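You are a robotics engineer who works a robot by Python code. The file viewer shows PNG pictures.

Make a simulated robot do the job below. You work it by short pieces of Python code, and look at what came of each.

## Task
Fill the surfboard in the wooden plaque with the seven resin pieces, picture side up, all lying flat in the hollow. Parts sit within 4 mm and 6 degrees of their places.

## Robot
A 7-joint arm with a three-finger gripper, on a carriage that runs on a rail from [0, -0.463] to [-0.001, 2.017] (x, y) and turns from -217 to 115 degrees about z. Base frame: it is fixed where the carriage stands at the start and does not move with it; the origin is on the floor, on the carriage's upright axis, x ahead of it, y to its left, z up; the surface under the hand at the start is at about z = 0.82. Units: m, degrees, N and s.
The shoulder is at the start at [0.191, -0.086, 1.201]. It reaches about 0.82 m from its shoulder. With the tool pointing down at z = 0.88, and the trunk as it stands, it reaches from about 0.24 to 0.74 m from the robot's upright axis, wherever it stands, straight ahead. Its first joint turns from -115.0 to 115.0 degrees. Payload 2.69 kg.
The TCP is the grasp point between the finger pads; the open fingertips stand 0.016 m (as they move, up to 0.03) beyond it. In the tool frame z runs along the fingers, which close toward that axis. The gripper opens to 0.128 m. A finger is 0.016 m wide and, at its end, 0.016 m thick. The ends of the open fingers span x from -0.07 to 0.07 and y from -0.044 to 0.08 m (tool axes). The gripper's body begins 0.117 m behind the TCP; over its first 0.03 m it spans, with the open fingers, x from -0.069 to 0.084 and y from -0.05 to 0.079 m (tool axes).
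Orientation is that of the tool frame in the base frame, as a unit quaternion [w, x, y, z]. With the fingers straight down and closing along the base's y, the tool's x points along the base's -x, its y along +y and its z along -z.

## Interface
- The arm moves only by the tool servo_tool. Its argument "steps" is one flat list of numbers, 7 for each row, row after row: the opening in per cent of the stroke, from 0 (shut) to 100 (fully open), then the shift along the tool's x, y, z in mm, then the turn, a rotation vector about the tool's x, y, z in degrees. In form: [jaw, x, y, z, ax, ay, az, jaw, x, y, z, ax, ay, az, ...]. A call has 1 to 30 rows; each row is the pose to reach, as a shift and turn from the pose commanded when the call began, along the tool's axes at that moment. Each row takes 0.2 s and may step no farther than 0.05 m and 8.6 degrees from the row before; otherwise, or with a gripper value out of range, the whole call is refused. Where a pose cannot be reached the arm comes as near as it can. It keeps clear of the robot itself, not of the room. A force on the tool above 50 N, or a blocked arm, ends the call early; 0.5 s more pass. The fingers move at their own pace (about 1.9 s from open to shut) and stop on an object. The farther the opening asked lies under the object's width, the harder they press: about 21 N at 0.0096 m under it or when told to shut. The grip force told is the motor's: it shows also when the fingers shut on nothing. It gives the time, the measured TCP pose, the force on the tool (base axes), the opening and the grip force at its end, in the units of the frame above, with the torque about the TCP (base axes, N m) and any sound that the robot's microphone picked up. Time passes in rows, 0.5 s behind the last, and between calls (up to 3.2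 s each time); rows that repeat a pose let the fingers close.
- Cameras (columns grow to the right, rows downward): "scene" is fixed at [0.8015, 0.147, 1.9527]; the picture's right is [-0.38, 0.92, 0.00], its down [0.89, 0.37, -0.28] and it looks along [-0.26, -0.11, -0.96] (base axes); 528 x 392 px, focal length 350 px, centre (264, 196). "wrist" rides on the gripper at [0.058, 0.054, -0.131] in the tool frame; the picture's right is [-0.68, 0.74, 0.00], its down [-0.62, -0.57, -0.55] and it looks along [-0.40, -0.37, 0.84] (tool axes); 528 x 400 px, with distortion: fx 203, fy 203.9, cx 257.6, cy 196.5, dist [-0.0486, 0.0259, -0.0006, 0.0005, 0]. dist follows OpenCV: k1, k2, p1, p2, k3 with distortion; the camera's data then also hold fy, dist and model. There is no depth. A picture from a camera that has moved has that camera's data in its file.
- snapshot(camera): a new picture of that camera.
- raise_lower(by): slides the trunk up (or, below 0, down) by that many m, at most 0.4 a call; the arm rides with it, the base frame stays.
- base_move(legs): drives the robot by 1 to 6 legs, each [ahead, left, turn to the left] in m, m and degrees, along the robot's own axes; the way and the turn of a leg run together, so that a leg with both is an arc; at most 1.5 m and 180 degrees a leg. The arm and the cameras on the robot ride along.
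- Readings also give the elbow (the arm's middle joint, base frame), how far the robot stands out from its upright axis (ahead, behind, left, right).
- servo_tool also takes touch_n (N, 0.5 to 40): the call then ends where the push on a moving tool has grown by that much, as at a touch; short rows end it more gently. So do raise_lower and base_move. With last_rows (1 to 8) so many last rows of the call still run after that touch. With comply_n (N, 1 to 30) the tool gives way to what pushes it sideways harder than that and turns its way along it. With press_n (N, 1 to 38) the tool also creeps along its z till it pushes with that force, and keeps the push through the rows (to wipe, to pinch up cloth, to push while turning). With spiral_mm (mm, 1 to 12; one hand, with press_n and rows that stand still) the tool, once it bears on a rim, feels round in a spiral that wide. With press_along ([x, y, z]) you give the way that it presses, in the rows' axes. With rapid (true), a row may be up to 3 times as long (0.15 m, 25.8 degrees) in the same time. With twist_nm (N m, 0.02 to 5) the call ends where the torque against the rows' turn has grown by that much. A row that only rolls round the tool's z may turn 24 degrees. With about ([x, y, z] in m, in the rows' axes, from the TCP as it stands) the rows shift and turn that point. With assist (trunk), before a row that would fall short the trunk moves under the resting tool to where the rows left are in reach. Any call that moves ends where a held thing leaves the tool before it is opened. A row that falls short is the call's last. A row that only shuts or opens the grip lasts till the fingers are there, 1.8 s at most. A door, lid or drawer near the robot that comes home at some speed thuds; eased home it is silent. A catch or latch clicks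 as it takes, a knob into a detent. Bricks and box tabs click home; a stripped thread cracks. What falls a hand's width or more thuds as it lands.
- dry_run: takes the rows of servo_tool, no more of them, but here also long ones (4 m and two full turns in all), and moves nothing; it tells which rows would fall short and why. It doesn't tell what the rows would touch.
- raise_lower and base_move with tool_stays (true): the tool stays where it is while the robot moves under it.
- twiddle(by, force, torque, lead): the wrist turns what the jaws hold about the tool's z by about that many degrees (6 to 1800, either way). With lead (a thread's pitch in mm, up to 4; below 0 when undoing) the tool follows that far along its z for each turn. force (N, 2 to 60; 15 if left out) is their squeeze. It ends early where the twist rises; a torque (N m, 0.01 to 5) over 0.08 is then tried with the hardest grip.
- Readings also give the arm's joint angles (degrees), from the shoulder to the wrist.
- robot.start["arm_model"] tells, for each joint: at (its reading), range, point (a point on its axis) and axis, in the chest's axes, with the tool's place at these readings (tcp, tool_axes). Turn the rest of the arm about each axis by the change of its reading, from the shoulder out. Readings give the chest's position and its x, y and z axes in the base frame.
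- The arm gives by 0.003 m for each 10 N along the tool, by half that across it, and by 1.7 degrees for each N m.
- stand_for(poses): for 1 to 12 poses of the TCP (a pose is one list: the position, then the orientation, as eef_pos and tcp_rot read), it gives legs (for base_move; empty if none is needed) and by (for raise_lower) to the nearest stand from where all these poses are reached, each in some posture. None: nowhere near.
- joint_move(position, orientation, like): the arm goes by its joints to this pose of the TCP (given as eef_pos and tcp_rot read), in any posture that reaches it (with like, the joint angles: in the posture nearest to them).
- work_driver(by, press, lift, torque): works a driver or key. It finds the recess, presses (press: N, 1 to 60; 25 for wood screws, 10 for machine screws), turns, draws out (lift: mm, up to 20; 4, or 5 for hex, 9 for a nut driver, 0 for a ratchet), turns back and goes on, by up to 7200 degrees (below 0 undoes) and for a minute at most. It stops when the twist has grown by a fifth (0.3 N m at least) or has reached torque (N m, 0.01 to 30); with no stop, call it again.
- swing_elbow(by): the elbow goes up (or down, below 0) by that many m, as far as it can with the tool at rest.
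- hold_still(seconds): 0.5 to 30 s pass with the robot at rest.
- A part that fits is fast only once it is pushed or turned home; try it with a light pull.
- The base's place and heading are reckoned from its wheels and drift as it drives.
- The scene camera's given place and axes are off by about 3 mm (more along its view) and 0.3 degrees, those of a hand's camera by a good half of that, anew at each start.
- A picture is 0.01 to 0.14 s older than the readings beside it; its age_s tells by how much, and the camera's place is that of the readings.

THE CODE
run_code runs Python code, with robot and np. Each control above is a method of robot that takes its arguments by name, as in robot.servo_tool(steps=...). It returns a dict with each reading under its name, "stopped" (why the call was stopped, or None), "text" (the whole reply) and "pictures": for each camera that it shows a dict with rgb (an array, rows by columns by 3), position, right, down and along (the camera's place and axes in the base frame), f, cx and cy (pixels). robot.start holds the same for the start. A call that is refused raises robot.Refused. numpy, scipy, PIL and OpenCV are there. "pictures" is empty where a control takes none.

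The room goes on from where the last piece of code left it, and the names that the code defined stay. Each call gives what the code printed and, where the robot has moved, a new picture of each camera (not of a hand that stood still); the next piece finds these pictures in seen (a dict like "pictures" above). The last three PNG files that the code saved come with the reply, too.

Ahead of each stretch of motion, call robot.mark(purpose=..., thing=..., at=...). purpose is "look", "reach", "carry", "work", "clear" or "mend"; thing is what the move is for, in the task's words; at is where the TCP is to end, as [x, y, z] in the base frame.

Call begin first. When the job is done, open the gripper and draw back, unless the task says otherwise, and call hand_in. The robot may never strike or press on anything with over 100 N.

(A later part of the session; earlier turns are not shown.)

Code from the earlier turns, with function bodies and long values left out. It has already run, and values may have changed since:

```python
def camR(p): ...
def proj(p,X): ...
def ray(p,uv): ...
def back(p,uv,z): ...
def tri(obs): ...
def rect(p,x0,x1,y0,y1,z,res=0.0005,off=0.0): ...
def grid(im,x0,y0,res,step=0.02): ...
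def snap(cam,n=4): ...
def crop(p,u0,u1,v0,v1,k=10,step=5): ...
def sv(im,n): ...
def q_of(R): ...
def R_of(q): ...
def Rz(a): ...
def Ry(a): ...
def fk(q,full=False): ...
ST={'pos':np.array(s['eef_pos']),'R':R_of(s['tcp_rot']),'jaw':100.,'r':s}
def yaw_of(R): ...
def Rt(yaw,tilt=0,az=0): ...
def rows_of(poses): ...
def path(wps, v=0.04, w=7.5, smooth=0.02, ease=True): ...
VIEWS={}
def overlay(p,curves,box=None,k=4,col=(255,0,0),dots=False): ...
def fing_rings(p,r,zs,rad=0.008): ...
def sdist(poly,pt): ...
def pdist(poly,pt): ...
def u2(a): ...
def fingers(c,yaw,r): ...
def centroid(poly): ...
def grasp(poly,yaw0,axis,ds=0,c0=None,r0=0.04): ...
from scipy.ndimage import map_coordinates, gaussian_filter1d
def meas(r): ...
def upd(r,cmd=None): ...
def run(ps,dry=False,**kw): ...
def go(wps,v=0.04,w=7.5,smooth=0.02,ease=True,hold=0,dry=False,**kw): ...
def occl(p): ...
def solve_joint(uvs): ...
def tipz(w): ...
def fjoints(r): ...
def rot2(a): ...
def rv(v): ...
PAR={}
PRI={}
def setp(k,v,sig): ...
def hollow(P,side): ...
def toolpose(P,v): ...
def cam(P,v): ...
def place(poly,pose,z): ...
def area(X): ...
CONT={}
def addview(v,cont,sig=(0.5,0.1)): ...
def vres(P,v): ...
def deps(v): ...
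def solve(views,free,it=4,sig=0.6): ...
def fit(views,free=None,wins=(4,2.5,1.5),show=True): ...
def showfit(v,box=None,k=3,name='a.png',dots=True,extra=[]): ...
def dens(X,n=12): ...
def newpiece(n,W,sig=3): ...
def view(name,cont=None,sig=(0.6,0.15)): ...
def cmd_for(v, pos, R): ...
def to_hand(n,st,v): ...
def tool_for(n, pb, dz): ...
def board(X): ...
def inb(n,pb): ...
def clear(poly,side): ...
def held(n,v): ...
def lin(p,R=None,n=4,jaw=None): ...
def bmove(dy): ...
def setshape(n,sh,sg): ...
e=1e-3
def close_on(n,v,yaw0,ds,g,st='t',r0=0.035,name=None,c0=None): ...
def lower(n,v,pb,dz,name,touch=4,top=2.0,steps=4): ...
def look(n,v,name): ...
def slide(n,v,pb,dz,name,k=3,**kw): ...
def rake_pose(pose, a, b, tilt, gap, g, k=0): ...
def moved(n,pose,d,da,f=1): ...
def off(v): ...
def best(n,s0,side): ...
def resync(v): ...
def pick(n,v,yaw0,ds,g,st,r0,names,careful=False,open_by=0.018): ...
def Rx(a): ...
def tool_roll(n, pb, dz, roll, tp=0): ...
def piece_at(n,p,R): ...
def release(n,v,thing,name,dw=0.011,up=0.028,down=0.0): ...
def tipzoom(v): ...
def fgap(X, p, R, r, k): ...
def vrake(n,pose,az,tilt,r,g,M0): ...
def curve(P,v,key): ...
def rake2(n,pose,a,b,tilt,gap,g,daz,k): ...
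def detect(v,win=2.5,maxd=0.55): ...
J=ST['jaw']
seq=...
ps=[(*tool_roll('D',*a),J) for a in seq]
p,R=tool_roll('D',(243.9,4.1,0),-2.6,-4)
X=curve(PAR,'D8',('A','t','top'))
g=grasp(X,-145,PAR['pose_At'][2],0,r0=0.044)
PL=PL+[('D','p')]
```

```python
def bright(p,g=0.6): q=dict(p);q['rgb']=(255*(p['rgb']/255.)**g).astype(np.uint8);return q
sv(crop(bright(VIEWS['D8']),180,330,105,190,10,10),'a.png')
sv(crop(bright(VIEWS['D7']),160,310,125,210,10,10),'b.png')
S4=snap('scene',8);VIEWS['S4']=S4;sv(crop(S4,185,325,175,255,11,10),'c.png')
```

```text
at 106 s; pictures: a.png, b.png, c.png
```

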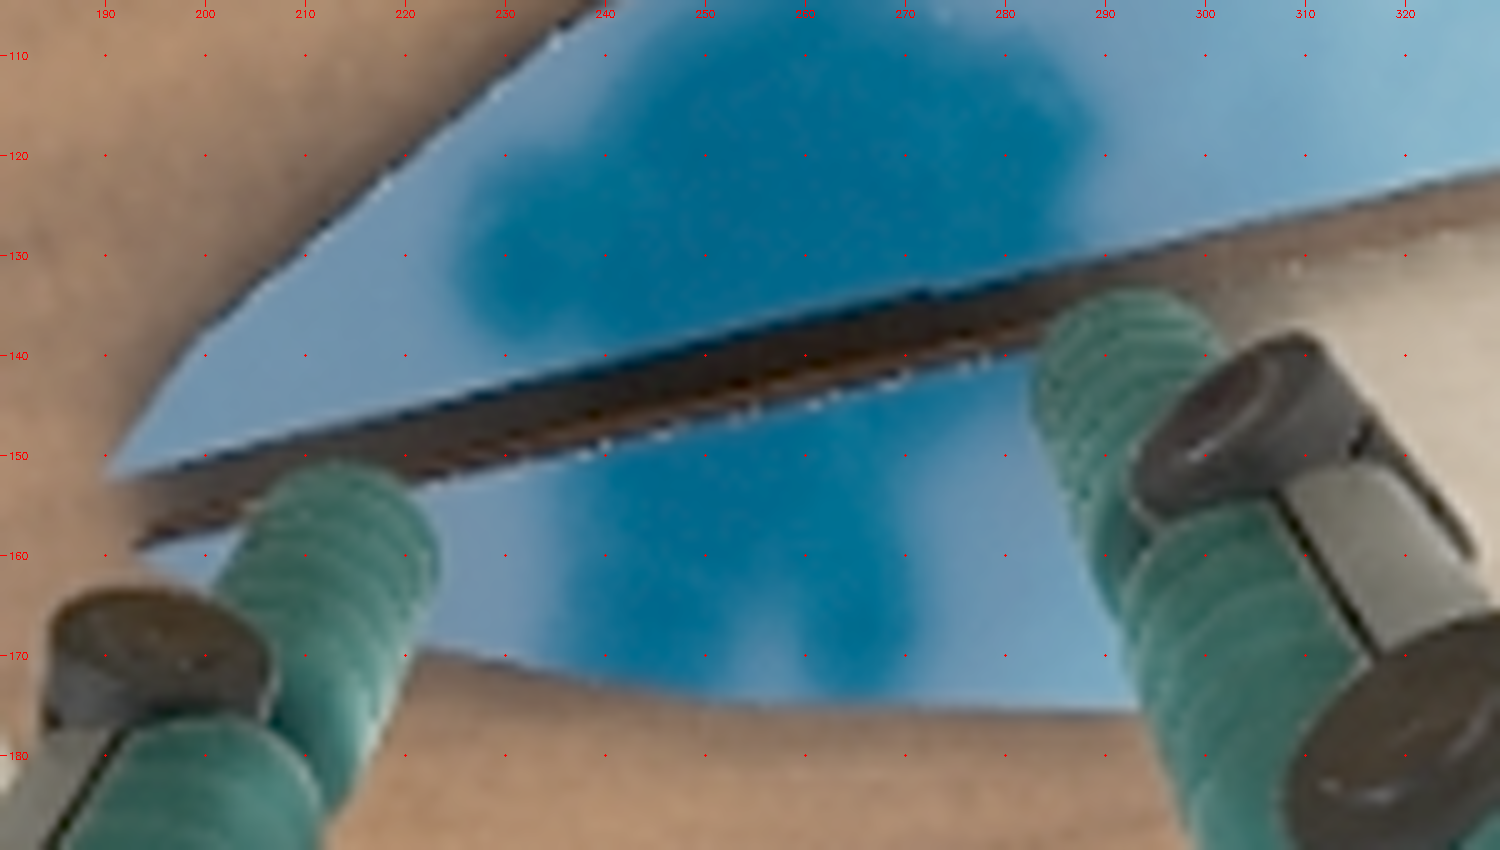

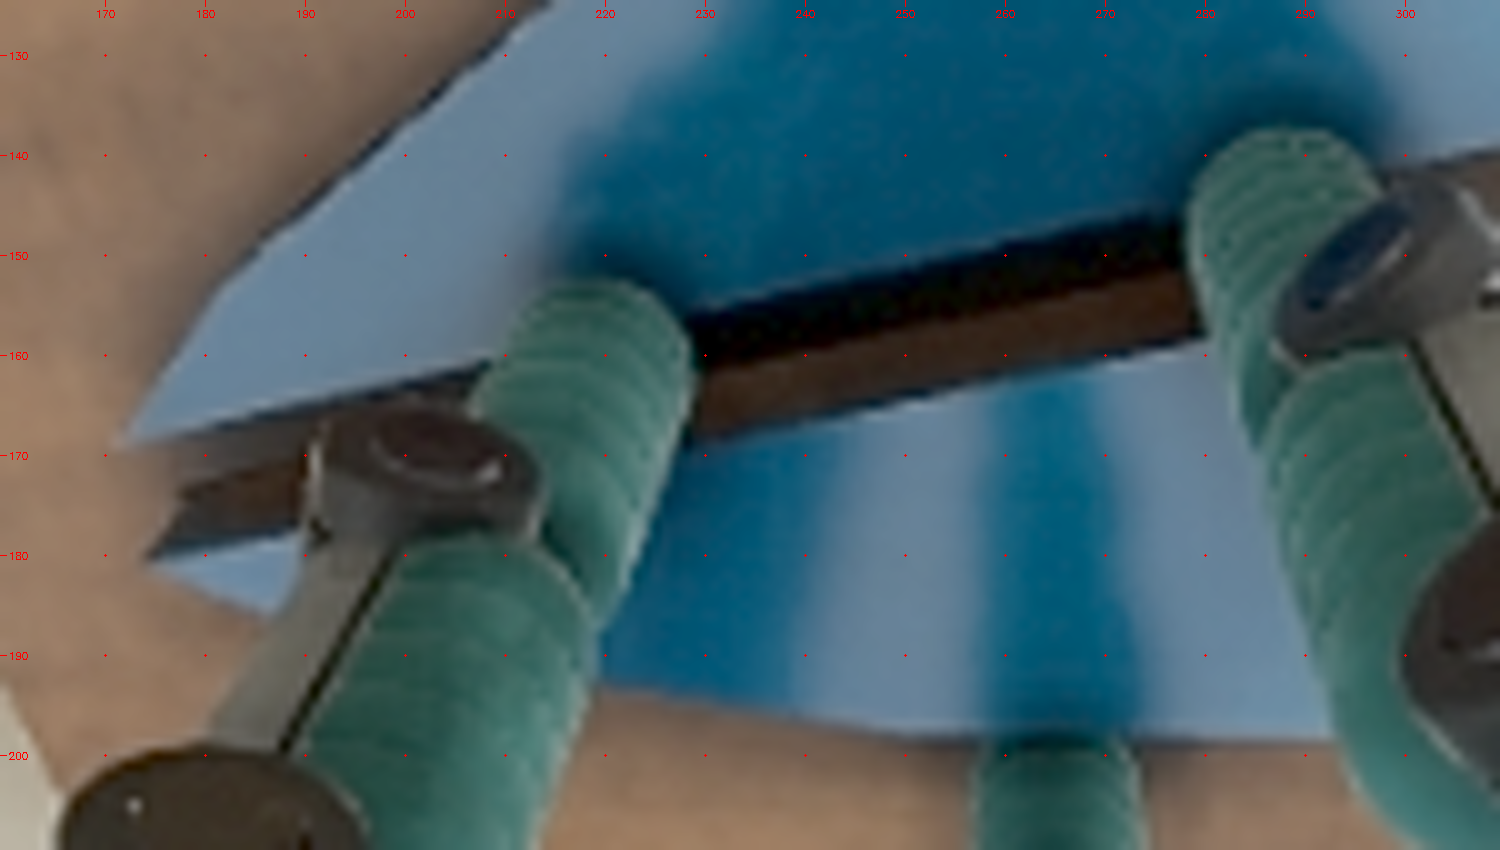

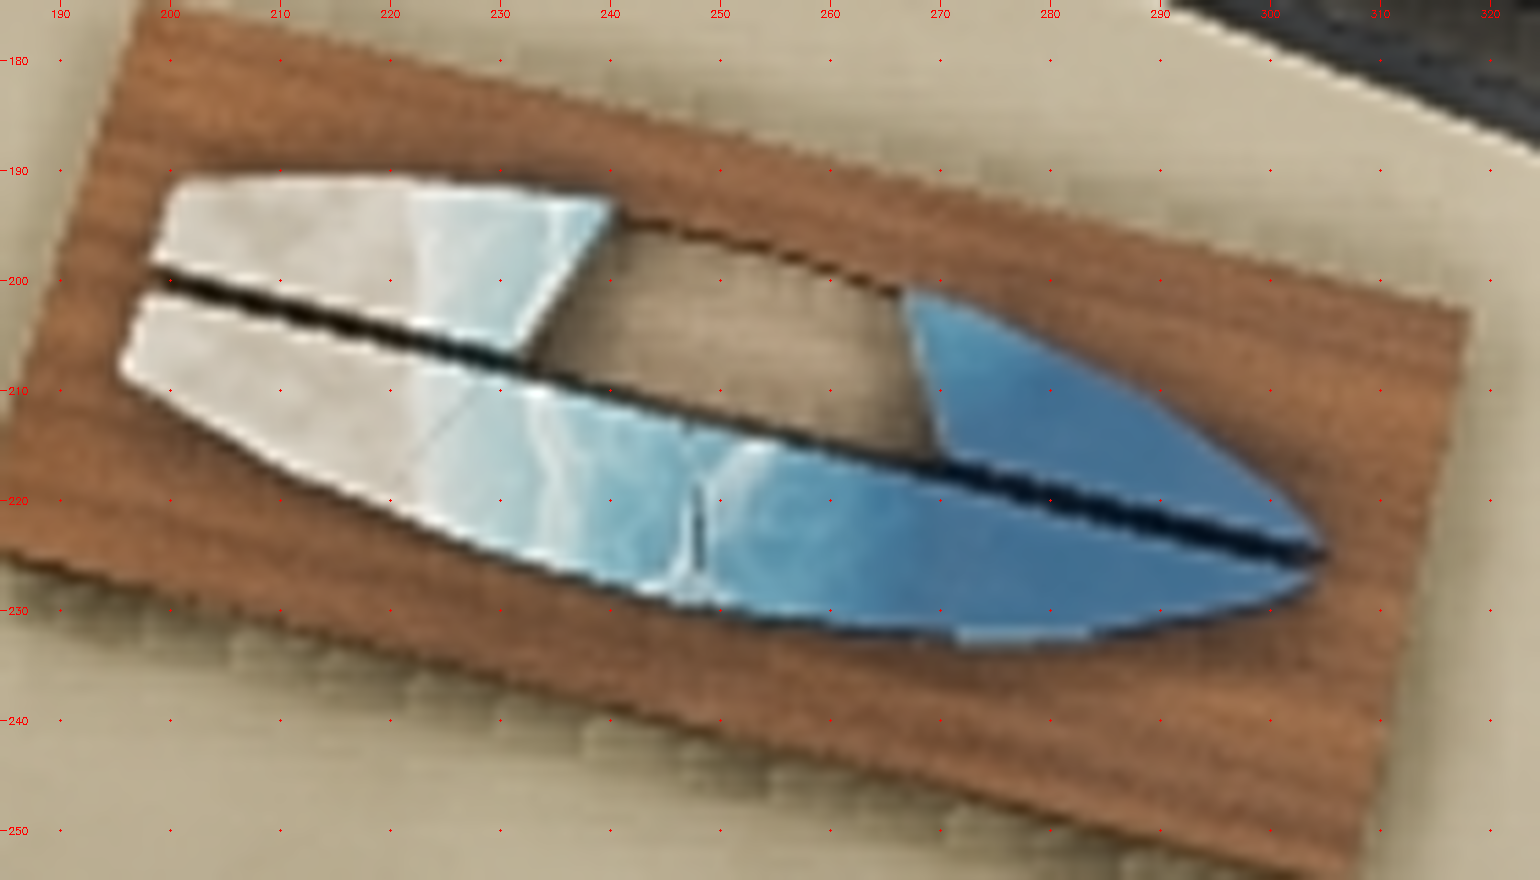

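```python
def blue_edges(v,key,edges,win=3):
    q=cam(PAR,v);X=curve(PAR,v,key);im=VIEWS[v]['rgb'].astype(np.float32);m=occl(VIEWS[v]);out=[]
    for i in edges:
        a,b=X[i],X[(i+1)%len(X)];L=np.linalg.norm(np.diff(proj(q,[a,b]),axis=0))
        for t in np.linspace(0.08,0.92,max(2,int(L/2))):
            uv=proj(q,a+t*(b-a));tn=proj(q,a+(t+1e-3)*(b-a))-uv;tn/=np.linalg.norm(tn);n=np.array([tn[1],-tn[0]])
            if m[int(uv[1]),int(uv[0])]: continue
            ds=np.arange(-win,win+.01,.1);G=uv+ds[:,None]*n;ch=im[...,2]
            g=np.abs(gaussian_filter1d(map_coordinates(ch,G[:,::-1].T,order=3),5,order=1));out.append((i,t,uv+ds[g.argmax()]*n,n,ds[g.argmax()]))
    return out
PAR['pose_Dp'][:3]=[244,4.3,0]
E_=blue_edges('D8',('D','p','top'),[0,1,2,3]);print([(i,round(t,2),round(d,1)) for i,t,_,_,d in E_])
for n in 'FC': print(n,[(i,round(t,2),round(d,1)) for i,t,_,_,d in blue_edges('D8',(n,'p','top'),[0])][::3])
q=cam(PAR,'D8');zt=(PAR['z'][0]+PAR['z'][1]+PAR['z'][2]-PAR['z'][3])/1000
print(board(back(q,[x[2] for x in E_ if x[0]==0],zt)).round(1)[::3].tolist(), board(back(q,[(192.5,159.6)],zt)), board(q['position']),q['position'])
sv(overlay(bright(q),[dens(curve(PAR,'D8',('D','p','top'))),(dens(curve(PAR,'D8',('P','rim',1))),(0,255,0)),(np.array([x[2] for x in E_]),(255,255,0))],(180,330,105,190),10),'a.png')
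```

```text
[(0, np.float64(0.11), np.float64(-0.1)), (0, np.float64(0.13), np.float64(-0.2)), (0, np.float64(0.15), np.float64(-0.2)), (0, np.float64(0.16), np.float64(-0.5)), (0, np.float64(0.18), np.float64(-0.3)), (0, np.float64(0.2), np.float64(-0.3)), (0, np.float64(0.21), np.float64(-0.9)), (0, np.float64(0.23), np.float64(-0.5)), (0, np.float64(0.25), np.float64(-0.1)), (0, np.float64(0.26), np.float64(-0.2)), (0, np.float64(0.28), np.float64(-0.7)), (0, np.float64(0.3), np.float64(-0.2)), (0, np.float64(0.32), np.float64(-0.2)), (0, np.float64(0.33), np.float64(-0.1)), (0, np.float64(0.35), np.float64(-0.1)), (0, np.float64(0.37), np.float64(-0.4)), (0, np.float64(0.38), np.float64(-0.5)), (0, np.float64(0.4), np.float64(-0.2)), (0, np.float64(0.42), np.float64(-0.2)), (0, np.float64(0.43), np.float64(-0.9)), (0, np.float64(0.45), np.float64(-0.5)), (0, np.float64(0.47), np.float64(-0.1)), (0, np.float64(0.48), np.float64(-0.2)), (0, np.float64(0.5), np.float64(-0.7)), (0, np.float64(0.52), np.float64(-0.1)), (0, np.float64(0.53), np.float64(-0.3)), (0, np.float64(0.55), np.float64(0.0)), (0, np.float64(0.57), np.float64(-0.2)), (0, np.float64(0.58), np.float64(-0.4)), (0, np.float64(0.6), np.float64(-0.1)), (0, np.float64(0.62), np.float64(-0.2)), (0, np.float64(0.63), np.float64(-0.2)), (0, np.float64(0.65), np.float64(-0.3)), (0, np.float64(0.67), np.float64(-0.3)), (0, np.float64(0.68), np.float64(-0.4)), (0, np.float64(0.92), np.float64(-0.1)), (2, np.float64(0.36), np.float64(0.2)), (2, np.float64(0.4), np.float64(0.4)), (2, np.float64(0.44), np.float64(0.1)), (2, np.float64(0.48), np.float64(0.2)), (2, np.float64(0.52), np.float64(0.4)), (2, np.float64(0.56), np.float64(0.0)), (2, np.float64(0.6), np.float64(0.2)), (2, np.float64(0.64), np.float64(0.2)),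 (2, np.float64(0.68), np.float64(0.0)), (2, np.float64(0.72), np.float64(0.1)), (2, np.float64(0.76), np.float64(0.4)), (2, np.float64(0.8), np.float64(0.2)), (2, np.float64(0.84), np.float64(0.0)), (2, np.float64(0.88), np.float64(0.0)), (2, np.float64(0.92), np.float64(0.2)), (3, np.float64(0.08), np.float64(0.1)), (3, np.float64(0.12), np.float64(0.4)), (3, np.float64(0.15), np.float64(0.5)), (3, np.float64(0.19), np.float64(0.5)), (3, np.float64(0.23), np.float64(0.5)), (3, np.float64(0.26), np.float64(-0.1)), (3, np.float64(0.3), np.float64(0.1)), (3, np.float64(0.34), np.float64(0.5)), (3, np.float64(0.37), np.float64(0.5)), (3, np.float64(0.41), np.float64(0.2)), (3, np.float64(0.45), np.float64(0.2)), (3, np.float64(0.48), np.float64(0.3)), (3, np.float64(0.52), np.float64(0.3)), (3, np.float64(0.55), np.float64(0.2)), (3, np.float64(0.59), np.float64(0.1)), (3, np.float64(0.63), np.float64(0.2)), (3, np.float64(0.66), np.float64(0.2)), (3, np.float64(0.7), np.float64(0.2)), (3, np.float64(0.74), np.float64(0.2))]
F [(0, np.float64(0.08), np.float64(0.0)), (0, np.float64(0.14), np.float64(-0.2)), (0, np.float64(0.2), np.float64(-0.1)), (0, np.float64(0.26), np.float64(0.1)), (0, np.float64(0.32), np.float64(0.0)), (0, np.float64(0.38), np.float64(0.0)), (0, np.float64(0.44), np.float64(-0.3)), (0, np.float64(0.5), np.float64(-0.1)), (0, np.float64(0.56), np.float64(0.0)), (0, np.float64(0.62), np.float64(-0.1)), (0, np.float64(0.68), np.float64(-0.2)), (0, np.float64(0.74), np.float64(-0.3)), (0, np.float64(0.8), np.float64(-0.4)), (0, np.float64(0.86), np.float64(-0.2)), (0, np.float64(0.92), np.float64(-0.1))]
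C [(0, np.float64(0.08), np.float64(-0.1)), (0, np.float64(0.13), np.float64(-0.2)), (0, np.float64(0.19), np.float64(0.1)), (0, np.float64(0.24), np.float64(-0.2)), (0, np.float64(0.29), np.float64(0.1)), (0, np.float64(0.35), np.float64(0.1)), (0, np.float64(0.4), np.float64(0.0)), (0, np.float64(0.46), np.float64(-0.1)), (0, np.float64(0.51), np.float64(-0.1)), (0, np.float64(0.56), np.float64(0.0)), (0, np.float64(0.62), np.float64(-0.2)), (0, np.float64(0.67), np.float64(-0.1)), (0, np.float64(0.72), np.float64(0.0)), (0, np.float64(0.78), np.float64(0.0)), (0, np.float64(0.83), np.float64(0.0)), (0, np.float64(0.88), np.float64(0.0))]
[[256.9, 4.2], [262.6, 3.8], [268.4, 3.3], [274.1, 4.1], [279.8, 4.1], [285.5, 3.9], [291.3, 4.1], [297.0, 4.2], [302.7, 4.2], [308.4, 4.1], [314.1, 4.1], [319.9, 4.0]] [[356.58789814   3.89116147]] [266.11140742 -51.47125812] [0.61091469 0.10282959 1.07138544]
at 106 s; pictures: a.png
```

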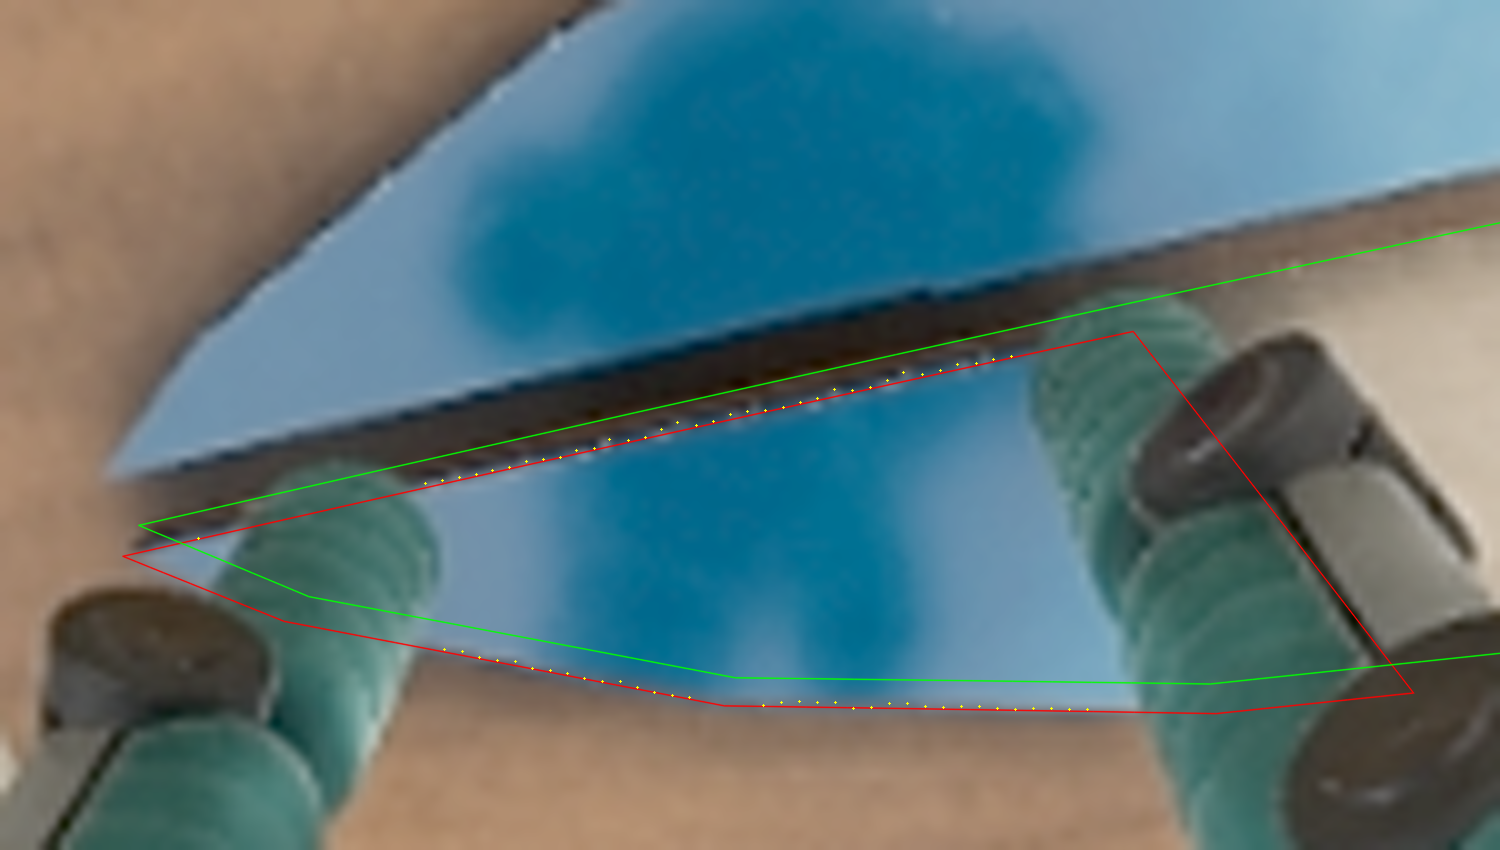

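```python
setp('pose_Dp',[244,4.1,0,0],[.7,.3,.3,.05])
setshape('A',[[0,0],[130,0],[104.3,47.4],[67.2,51.2],[16.45,50.35]],[[e,e],[2,e],[2,.4],[1,.3],[1,.3]]);setp('pose_At',PAR['pose_At'],[4,4,3])
CONT['B1']=CONT['B1']+[('A','t')];CONT['0']=CONT['0']+[('A','t')]
fit(['A0','B1','0','C0'],['v_A0','pose_At','sh_A'],wins=(3,2,1.5));resync('A0')
X=curve(PAR,'A0',('A','t','top'));g=grasp(X,-145,PAR['pose_At'][2],0,r0=0.044);print(g)
r=go([([g[0][0],g[0][1],0.89],Rt(g[1]),70)],v=0.025)
view('A1',CONT['A0'],(1,0.2));fit(['A0','A1','B1','0','C0'],['v_A0','v_A1','pose_At','sh_A'],wins=(3,1.5));showfit('A1',(0,400,40,260),4)
```

```text
{'A0': (206, 0.09), 'B1': (439, 0.16), '0': (549, 0.13), 'C0': (281, 0.07)}
v_A0 [0.3, 0.84, 0.47, -0.04, -0.03, -0.02] +- [0.52, 0.46, 0.8, 0.18, 0.13, 0.09]
pose_At [549.09, -501.72, 94.9] +- [0.53, 0.75, 0.23]
sh_A [0.0, 0.0, 130.14, -0.0, 104.32, 47.45, 67.24, 51.19, 16.36, 50.35] +- [0.0, 0.0, 0.79, 0.0, 0.81, 0.36, 0.99, 0.27, 0.92, 0.29]
(array([ 0.52946227, -0.44094283]), np.float64(-145.1017005160564), np.float64(0.044736108215159304), np.float64(7.560651718785871e-27))
t 108.3 cmd [ 0.5295 -0.4409  0.89  ] yaw -145.10 read-cmd [ 0.7  0.7 -0. ] [0.18 0.04 0.09] F [-0.2, 0.2, 0.2] T [0.01, 0.02, 0.02] w 0.0899 gf 0.1 q [17.0, 9.4, 41.9, 110.9, -7.6, 31.5, 110.5] chest [0.0005, -0.239, 1.1703] stopped None []
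{'A0': (206, 0.09), 'A1': (174, 0.06), 'B1': (439, 0.16), '0': (549, 0.13), 'C0': (281, 0.07)}
v_A0 [0.3, 0.82, 0.47, -0.04, -0.03, -0.02] +- [0.48, 0.42, 0.71, 0.17, 0.13, 0.08]
v_A1 [-0.37, 0.33, 0.15, -0.01, -0.05, 0.03] +- [0.38, 0.46, 0.51, 0.12, 0.16, 0.09]
pose_At [549.14, -501.74, 94.93] +- [0.43, 0.67, 0.16]
sh_A [-0.0, 0.0, 130.09, -0.0, 104.29, 47.54, 67.25, 51.19, 16.45, 50.32] +- [0.0, 0.0, 0.69, 0.0, 0.67, 0.31, 0.98, 0.23, 0.76, 0.25]
at 108 s; pictures: scene, wrist, a.png
```

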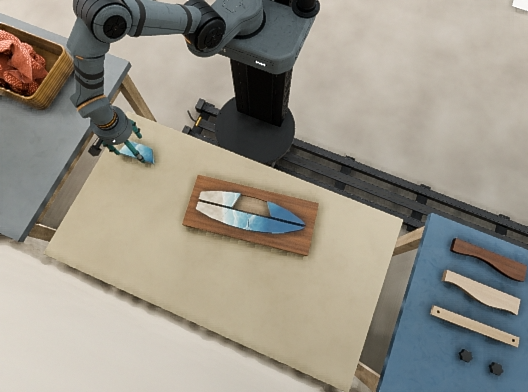

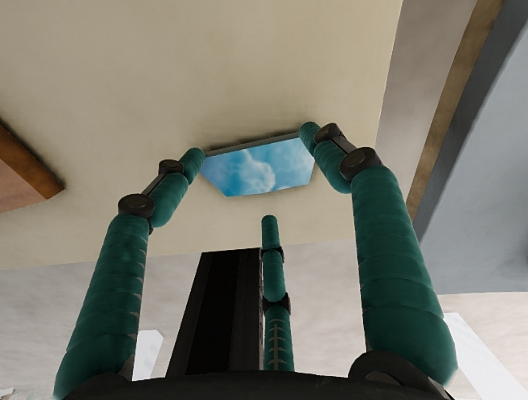

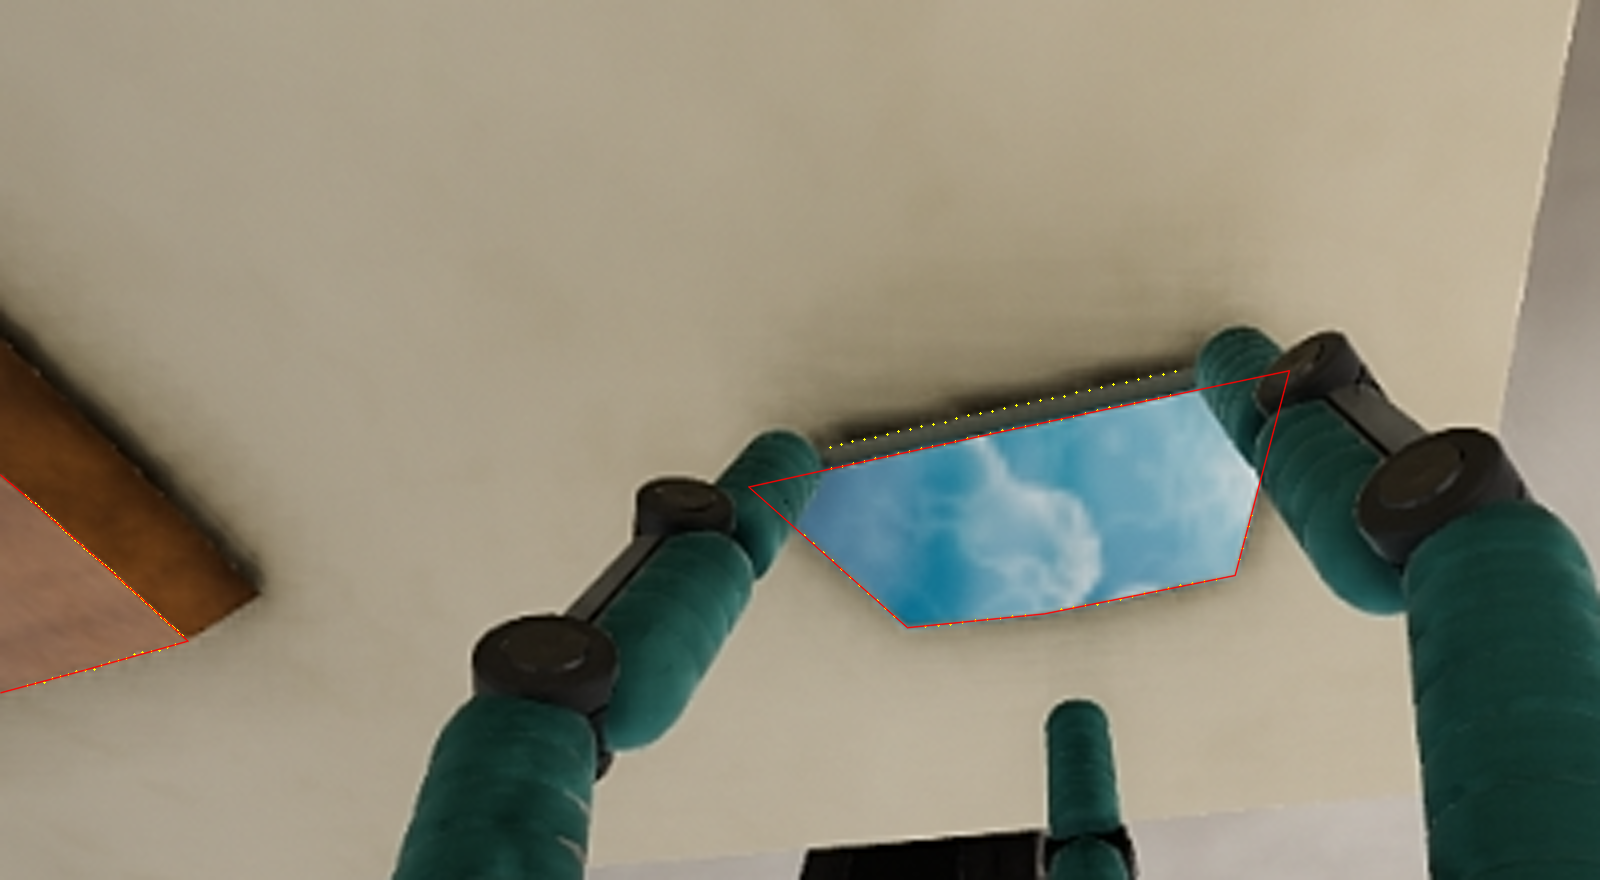

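```python
pick('A','A1',-145,0,0.0043,'t',0.044,('A2','A3'))
```

```text
to [ 0.5295 -0.441   0.8612] -145.07369983493967 w 0.07347758436254595
t 109.6 cmd [ 0.5295 -0.441   0.8612] yaw -145.07 read-cmd [ 0.7  0.2 -0.1] [0.19 0.08 0.04] F [-0.6, -0.3, 0.8] T [0.02, 0.01, 0.02] w 0.0899 gf 0.0 q [16.7, 10.0, 46.6, 110.5, -6.3, 26.6, 111.4] chest [0.0005, -0.239, 1.1704] stopped None []
{'A2': (131, 0.06)}
v_A2 [0.02, 0.02, 0.61, 0.04, -0.1, 0.01] +- [0.8, 0.95, 0.33, 0.15, 0.21, 0.19]
pose_At [549.17, -502.05, 94.92] +- [1.01, 0.84, 0.25]
shift [-0.3 -0.4 -0.6] -0.0 w 0.0735 [array([23.5, -8. ]), array([101.,  -8.]), array([62.3, 59.1])]
t 110.5 cmd [ 0.5291 -0.4414  0.8606] yaw -145.11 read-cmd [-0.3 -0.8  0.2] [ 0.22  0.09 -0.05] F [1.1, 0.4, 0.8] T [-0.02, 0.0, 0.02] w 0.072 gf 21.0 q [16.8, 10.1, 46.8, 110.6, -6.1, 26.3, 111.4] chest [0.0005, -0.239, 1.1704] stopped None []
{'A3': (95, 0.06)}
v_A3 [0.0, 0.27, -0.07, 0.07, -0.06, 0.01] +- [0.66, 0.82, 0.46, 0.13, 0.18, 0.15]
pose_At2 [548.29, -502.61, 94.89] +- [0.87, 0.73, 0.29]
before [ 549.17 -502.05   94.92]
[ 19.15  61.19 240.01 -23.36   0.14  -0.11]
at 111 s; pictures: scene, wrist, a.png
```

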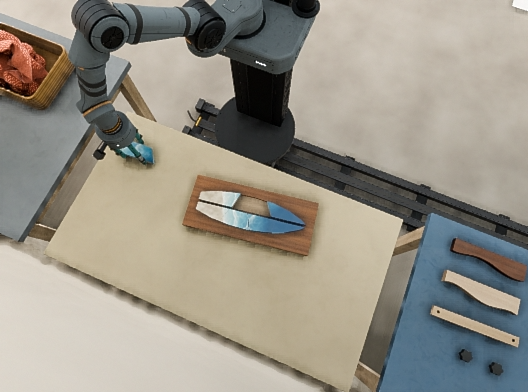

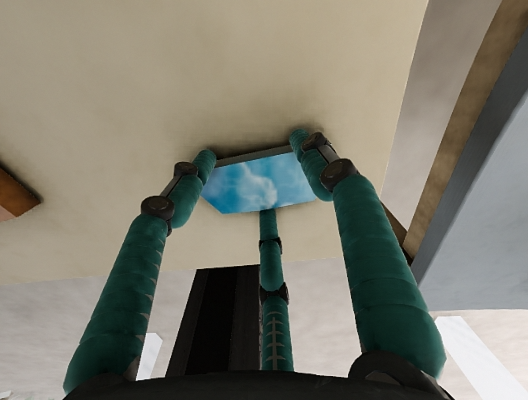

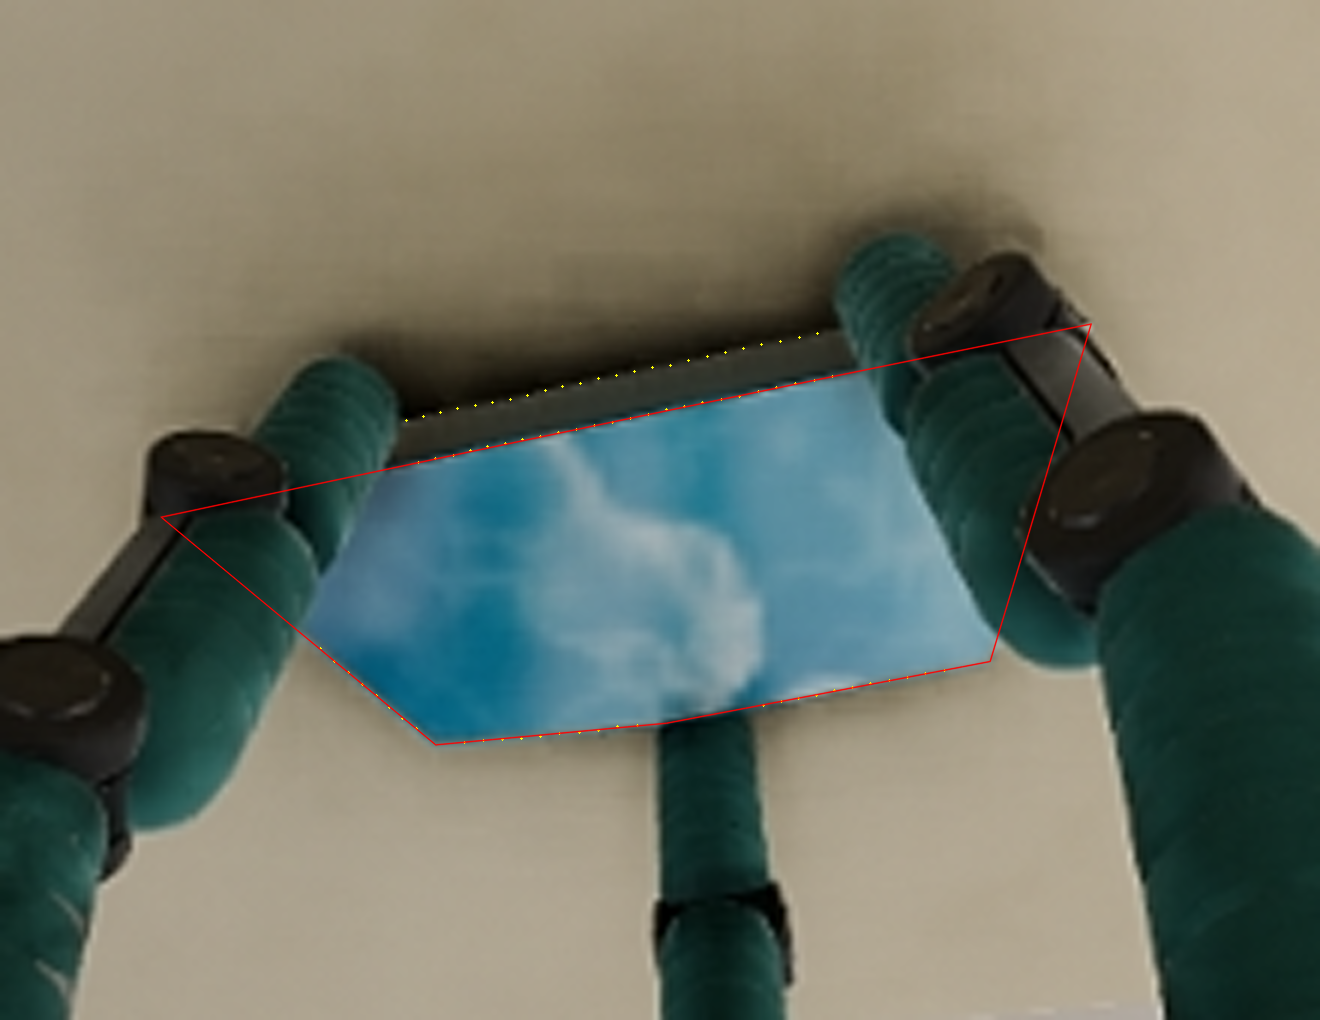

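```python
PRI['pose_Ah'][0][3]=PAR['pose_Ah'][3]=-23.7;PRI['pose_Ah'][1][3]=0.5
resync('A3');p,R=tool_for('A',(113,0.5,0),14);p0=ST['pos'].copy();J=ST['jaw'];print(p)
robot.mark(purpose='carry',thing='long light-blue middle resin piece',at=[float(a) for a in tool_for('A',(113,4.3,0),-2)[0]])
r=go([(p0+[0,0,0.02],ST['R'],J,0.016),([p[0],p0[1],p0[2]+0.05],R,J,0.025)])
bmove(p[1]-p0[1])
view('A4',[('A','h')]+PL,(3,0.3));fit(['A4'],['v_A4'],wins=(8,5,3),show=False);fit(['A4'],['v_A4','pose_Ah'],wins=(2,1.5));showfit('A4',(0,528,40,280),3);held('A','A4')
```

```text
[0.55957116 0.00318932 0.90008841]
t 111.8 cmd [ 0.5596 -0.4415  0.9107] yaw -141.21 read-cmd [0.2 0.2 0.5] [-0.18  0.11 -0.3 ] F [-0.1, 0.7, -1.3] T [0.0, -0.05, 0.0] w 0.072 gf 21.3 q [16.9, 7.6, 42.1, 102.2, -10.8, 41.6, 106.6] chest [0.0004, -0.2392, 1.1703] stopped None []
t 114.6 cmd [0.5596 0.0011 0.9107] yaw -141.21 read-cmd [-1.7 -0.9 -0.6] [-0.08  0.13 -0.59] F [0.3, 0.1, -1.2] T [0.04, 0.0, -0.03] w 0.072 gf 21.0 q [16.9, 7.6, 42.2, 102.2, -10.7, 41.5, 106.6] chest [-0.0005, 0.2034, 1.1702] stopped None []
[-0.0009, 0.2051, 0.0] [[1.0, 0.0015, -0.0001], [-0.0015, 1.0, 0.001], [0.0001, -0.001, 1.0]]
{'A4': (805, 0.08)}
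v_A4 [-0.05, 1.7, 0.19, -0.13, 0.11, -0.2] +- [0.08, 0.19, 0.05, 0.04, 0.06, 0.02]
pose_Ah [19.14, 61.06, 239.94, -23.45, -0.0, -0.29] +- [0.37, 0.36, 0.27, 0.39, 0.33, 0.3]
held A s,t,ang [112.2    2.31] -0.57 above rim [24.7 24.5 24.9 25.  25.1] clear [-1.47 -2.76  3.61  3.28  2.76]
at 115 s; pictures: scene, wrist, a.png
```

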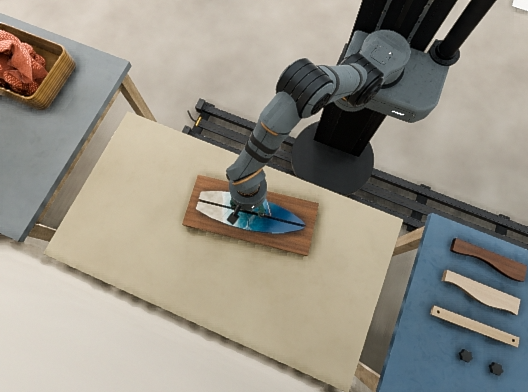

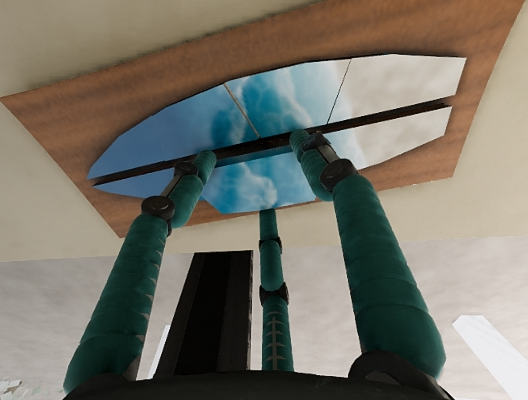

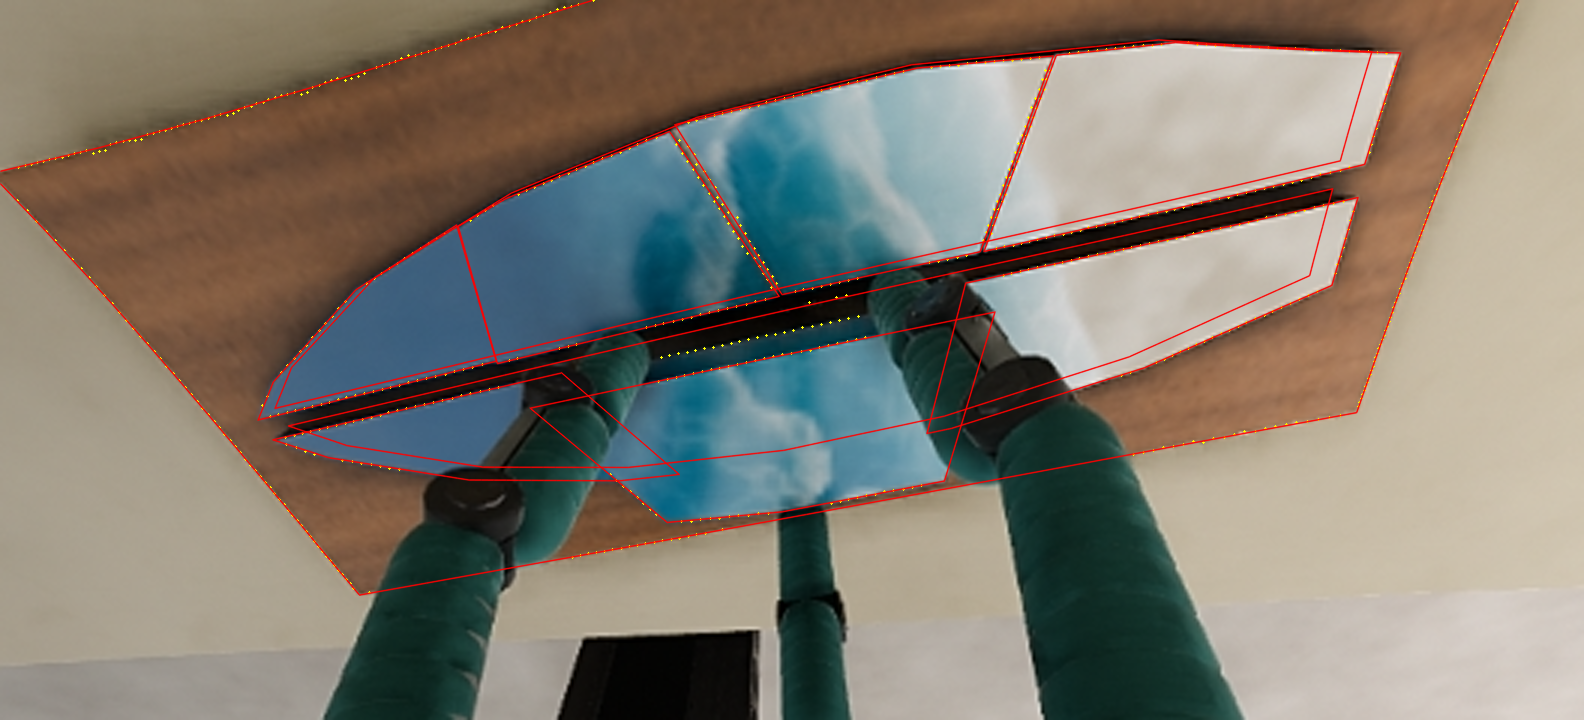

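```python
fit(['A4','D5','D6','E8'],['v_A4','v_D5','v_D6','v_E8','pose_Ep','pose_Dp','pose_Ah'],wins=(1.5,),show=('pose',))
resync('A4');J=ST['jaw']
seq=[((113.1,0.5,0),18,-0.7),((113.1,0.3,0),13.5,-1.4),((113.1,0.3,0),10,-2),((113.1,0.5,0),6.5,-2.6),((113.1,1.0,0),3.5,-3),((113.1,1.5,0),1.5,-3)]
r=run([(*tool_roll('A',*a),J) for a in seq],touch_n=4);look('A','A4','A5');showfit('A5',(0,528,40,280),3,dots=False)
```

```text
{'A4': (805, 0.08), 'D5': (724, 0.1), 'D6': (691, 0.1), 'E8': (515, 0.07)}
pose_Ep [0.47, 4.61, -0.16, 0.01] +- [0.16, 0.13, 0.09, 0.05]
pose_Dp [244.33, 4.08, 0.07, 0.0] +- [0.47, 0.2, 0.17, 0.05]
pose_Ah [19.14, 61.06, 239.94, -23.45, -0.0, -0.29] +- [0.37, 0.36, 0.27, 0.39, 0.33, 0.3]
t 116.9 cmd [0.5564 0.0027 0.8865] yaw -141.14 read-cmd [-1.2 -0.6 -0.4] [-0.08  0.    0.03] F [-0.2, 0.3, -1.4] T [0.01, 0.0, 0.01] w 0.072 gf 21.0 q [17.4, 8.6, 43.9, 107.6, -3.3, 30.1, 103.7] chest [-0.0001, 0.2057, 1.1712] stopped None []
{'A5': (863, 0.09)}
v_A5 [0.06, -0.34, -0.1, -0.04, -0.01, -0.05] +- [0.05, 0.15, 0.04, 0.03, 0.05, 0.01]
pose_Ah [19.2, 61.16, 239.96, -23.57, 0.01, -0.33] +- [0.38, 0.4, 0.27, 0.39, 0.33, 0.3]
held A s,t,ang [112.36   2.19] -0.02 above rim [ 1.2  1.  -1.5 -1.6 -1.4] clear [-1.59 -1.62  2.81  2.83  2.78]
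at 117 s; pictures: scene, wrist, a.png
```

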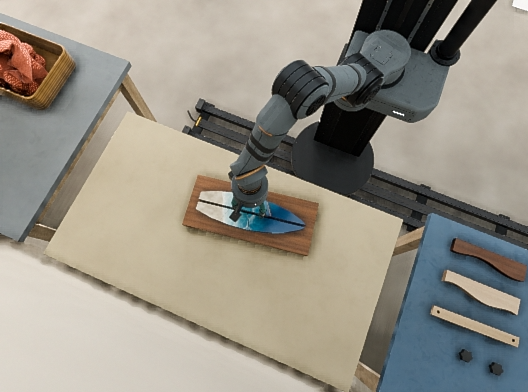

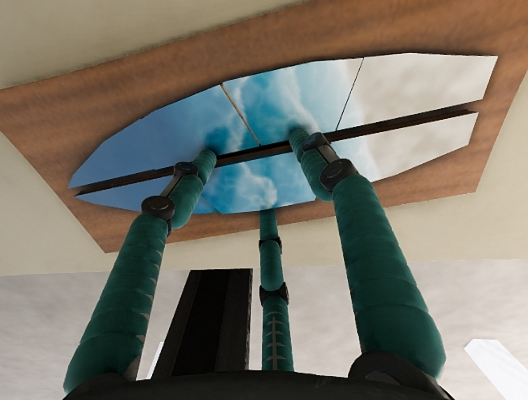

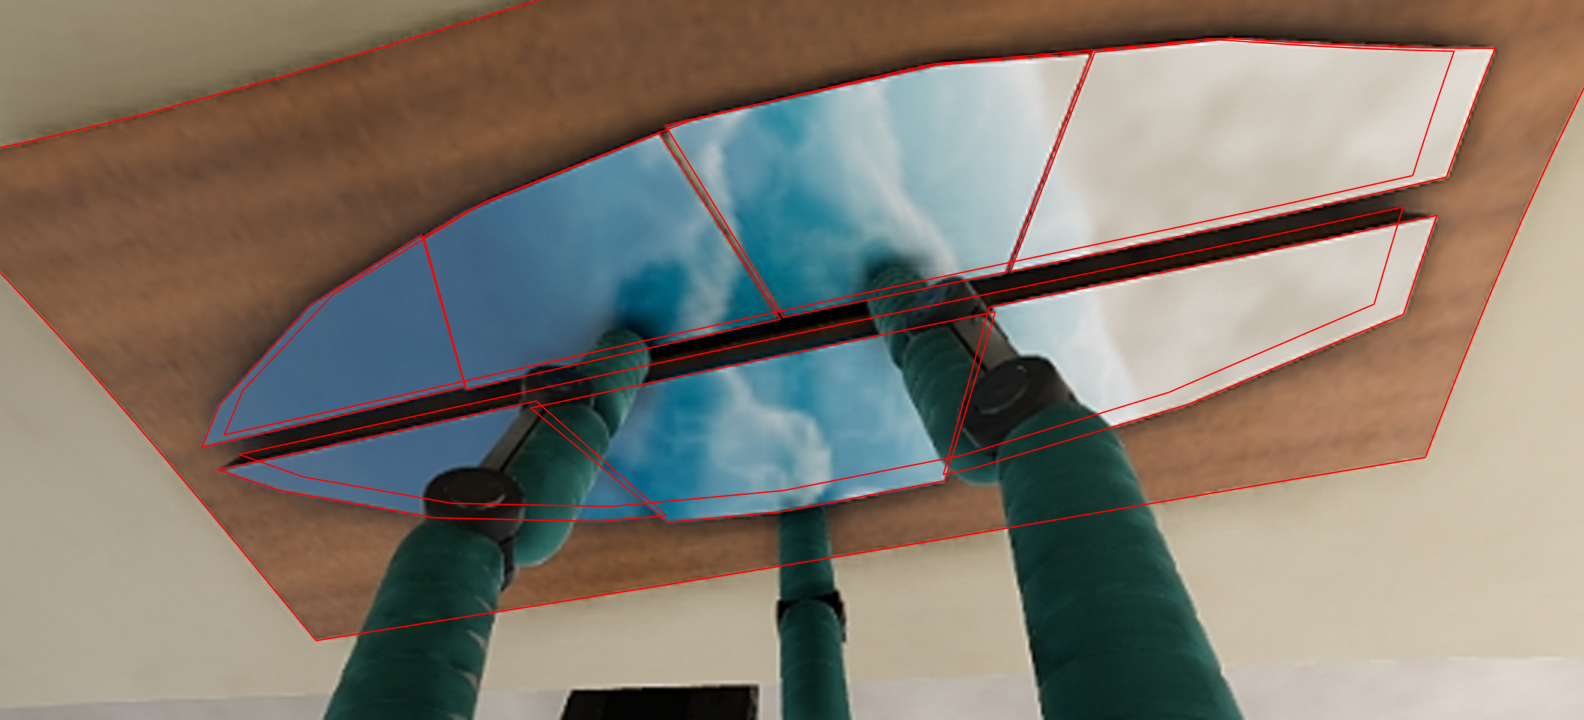

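```python
resync('A5');J=ST['jaw']
seq=[((112.9,3.7,0),1.1,-3),((113.0,4.75,0),0.9,-3),((113.0,4.7,0),-0.7,-3),((113.0,4.4,0),-2.1,-3)]
r=run([(*tool_roll('A',*a),J) for a in seq],touch_n=8);look('A','A5','A6');sv(crop(bright(VIEWS['A6']),170,350,115,235,8,20),'a.png')
```

```text
t 118.3 cmd [0.5535 0.0022 0.8831] yaw -141.16 read-cmd [ 0.2 -0.6  0.7] [ 0.27  0.08 -0.1 ] F [0.5, 0.5, 0.3] T [-0.04, -0.08, 0.01] w 0.072 gf 20.3 q [17.7, 8.6, 44.2, 107.7, -2.4, 29.8, 102.8] chest [-0.0001, 0.2058, 1.1713] stopped None []
{'A6': (873, 0.09)}
v_A6 [0.08, -0.11, -0.04, -0.04, -0.04, 0.0] +- [0.05, 0.14, 0.04, 0.03, 0.05, 0.01]
pose_Ah [19.18, 61.09, 239.94, -23.56, -0.01, -0.34] +- [0.38, 0.4, 0.27, 0.39, 0.33, 0.3]
held A s,t,ang [112.69   4.37] -0.07 above rim [-1.9 -1.6 -4.2 -4.4 -4.5] clear [0.59 0.42 0.71 0.71 0.63]
at 118 s; pictures: scene, wrist, a.png
```

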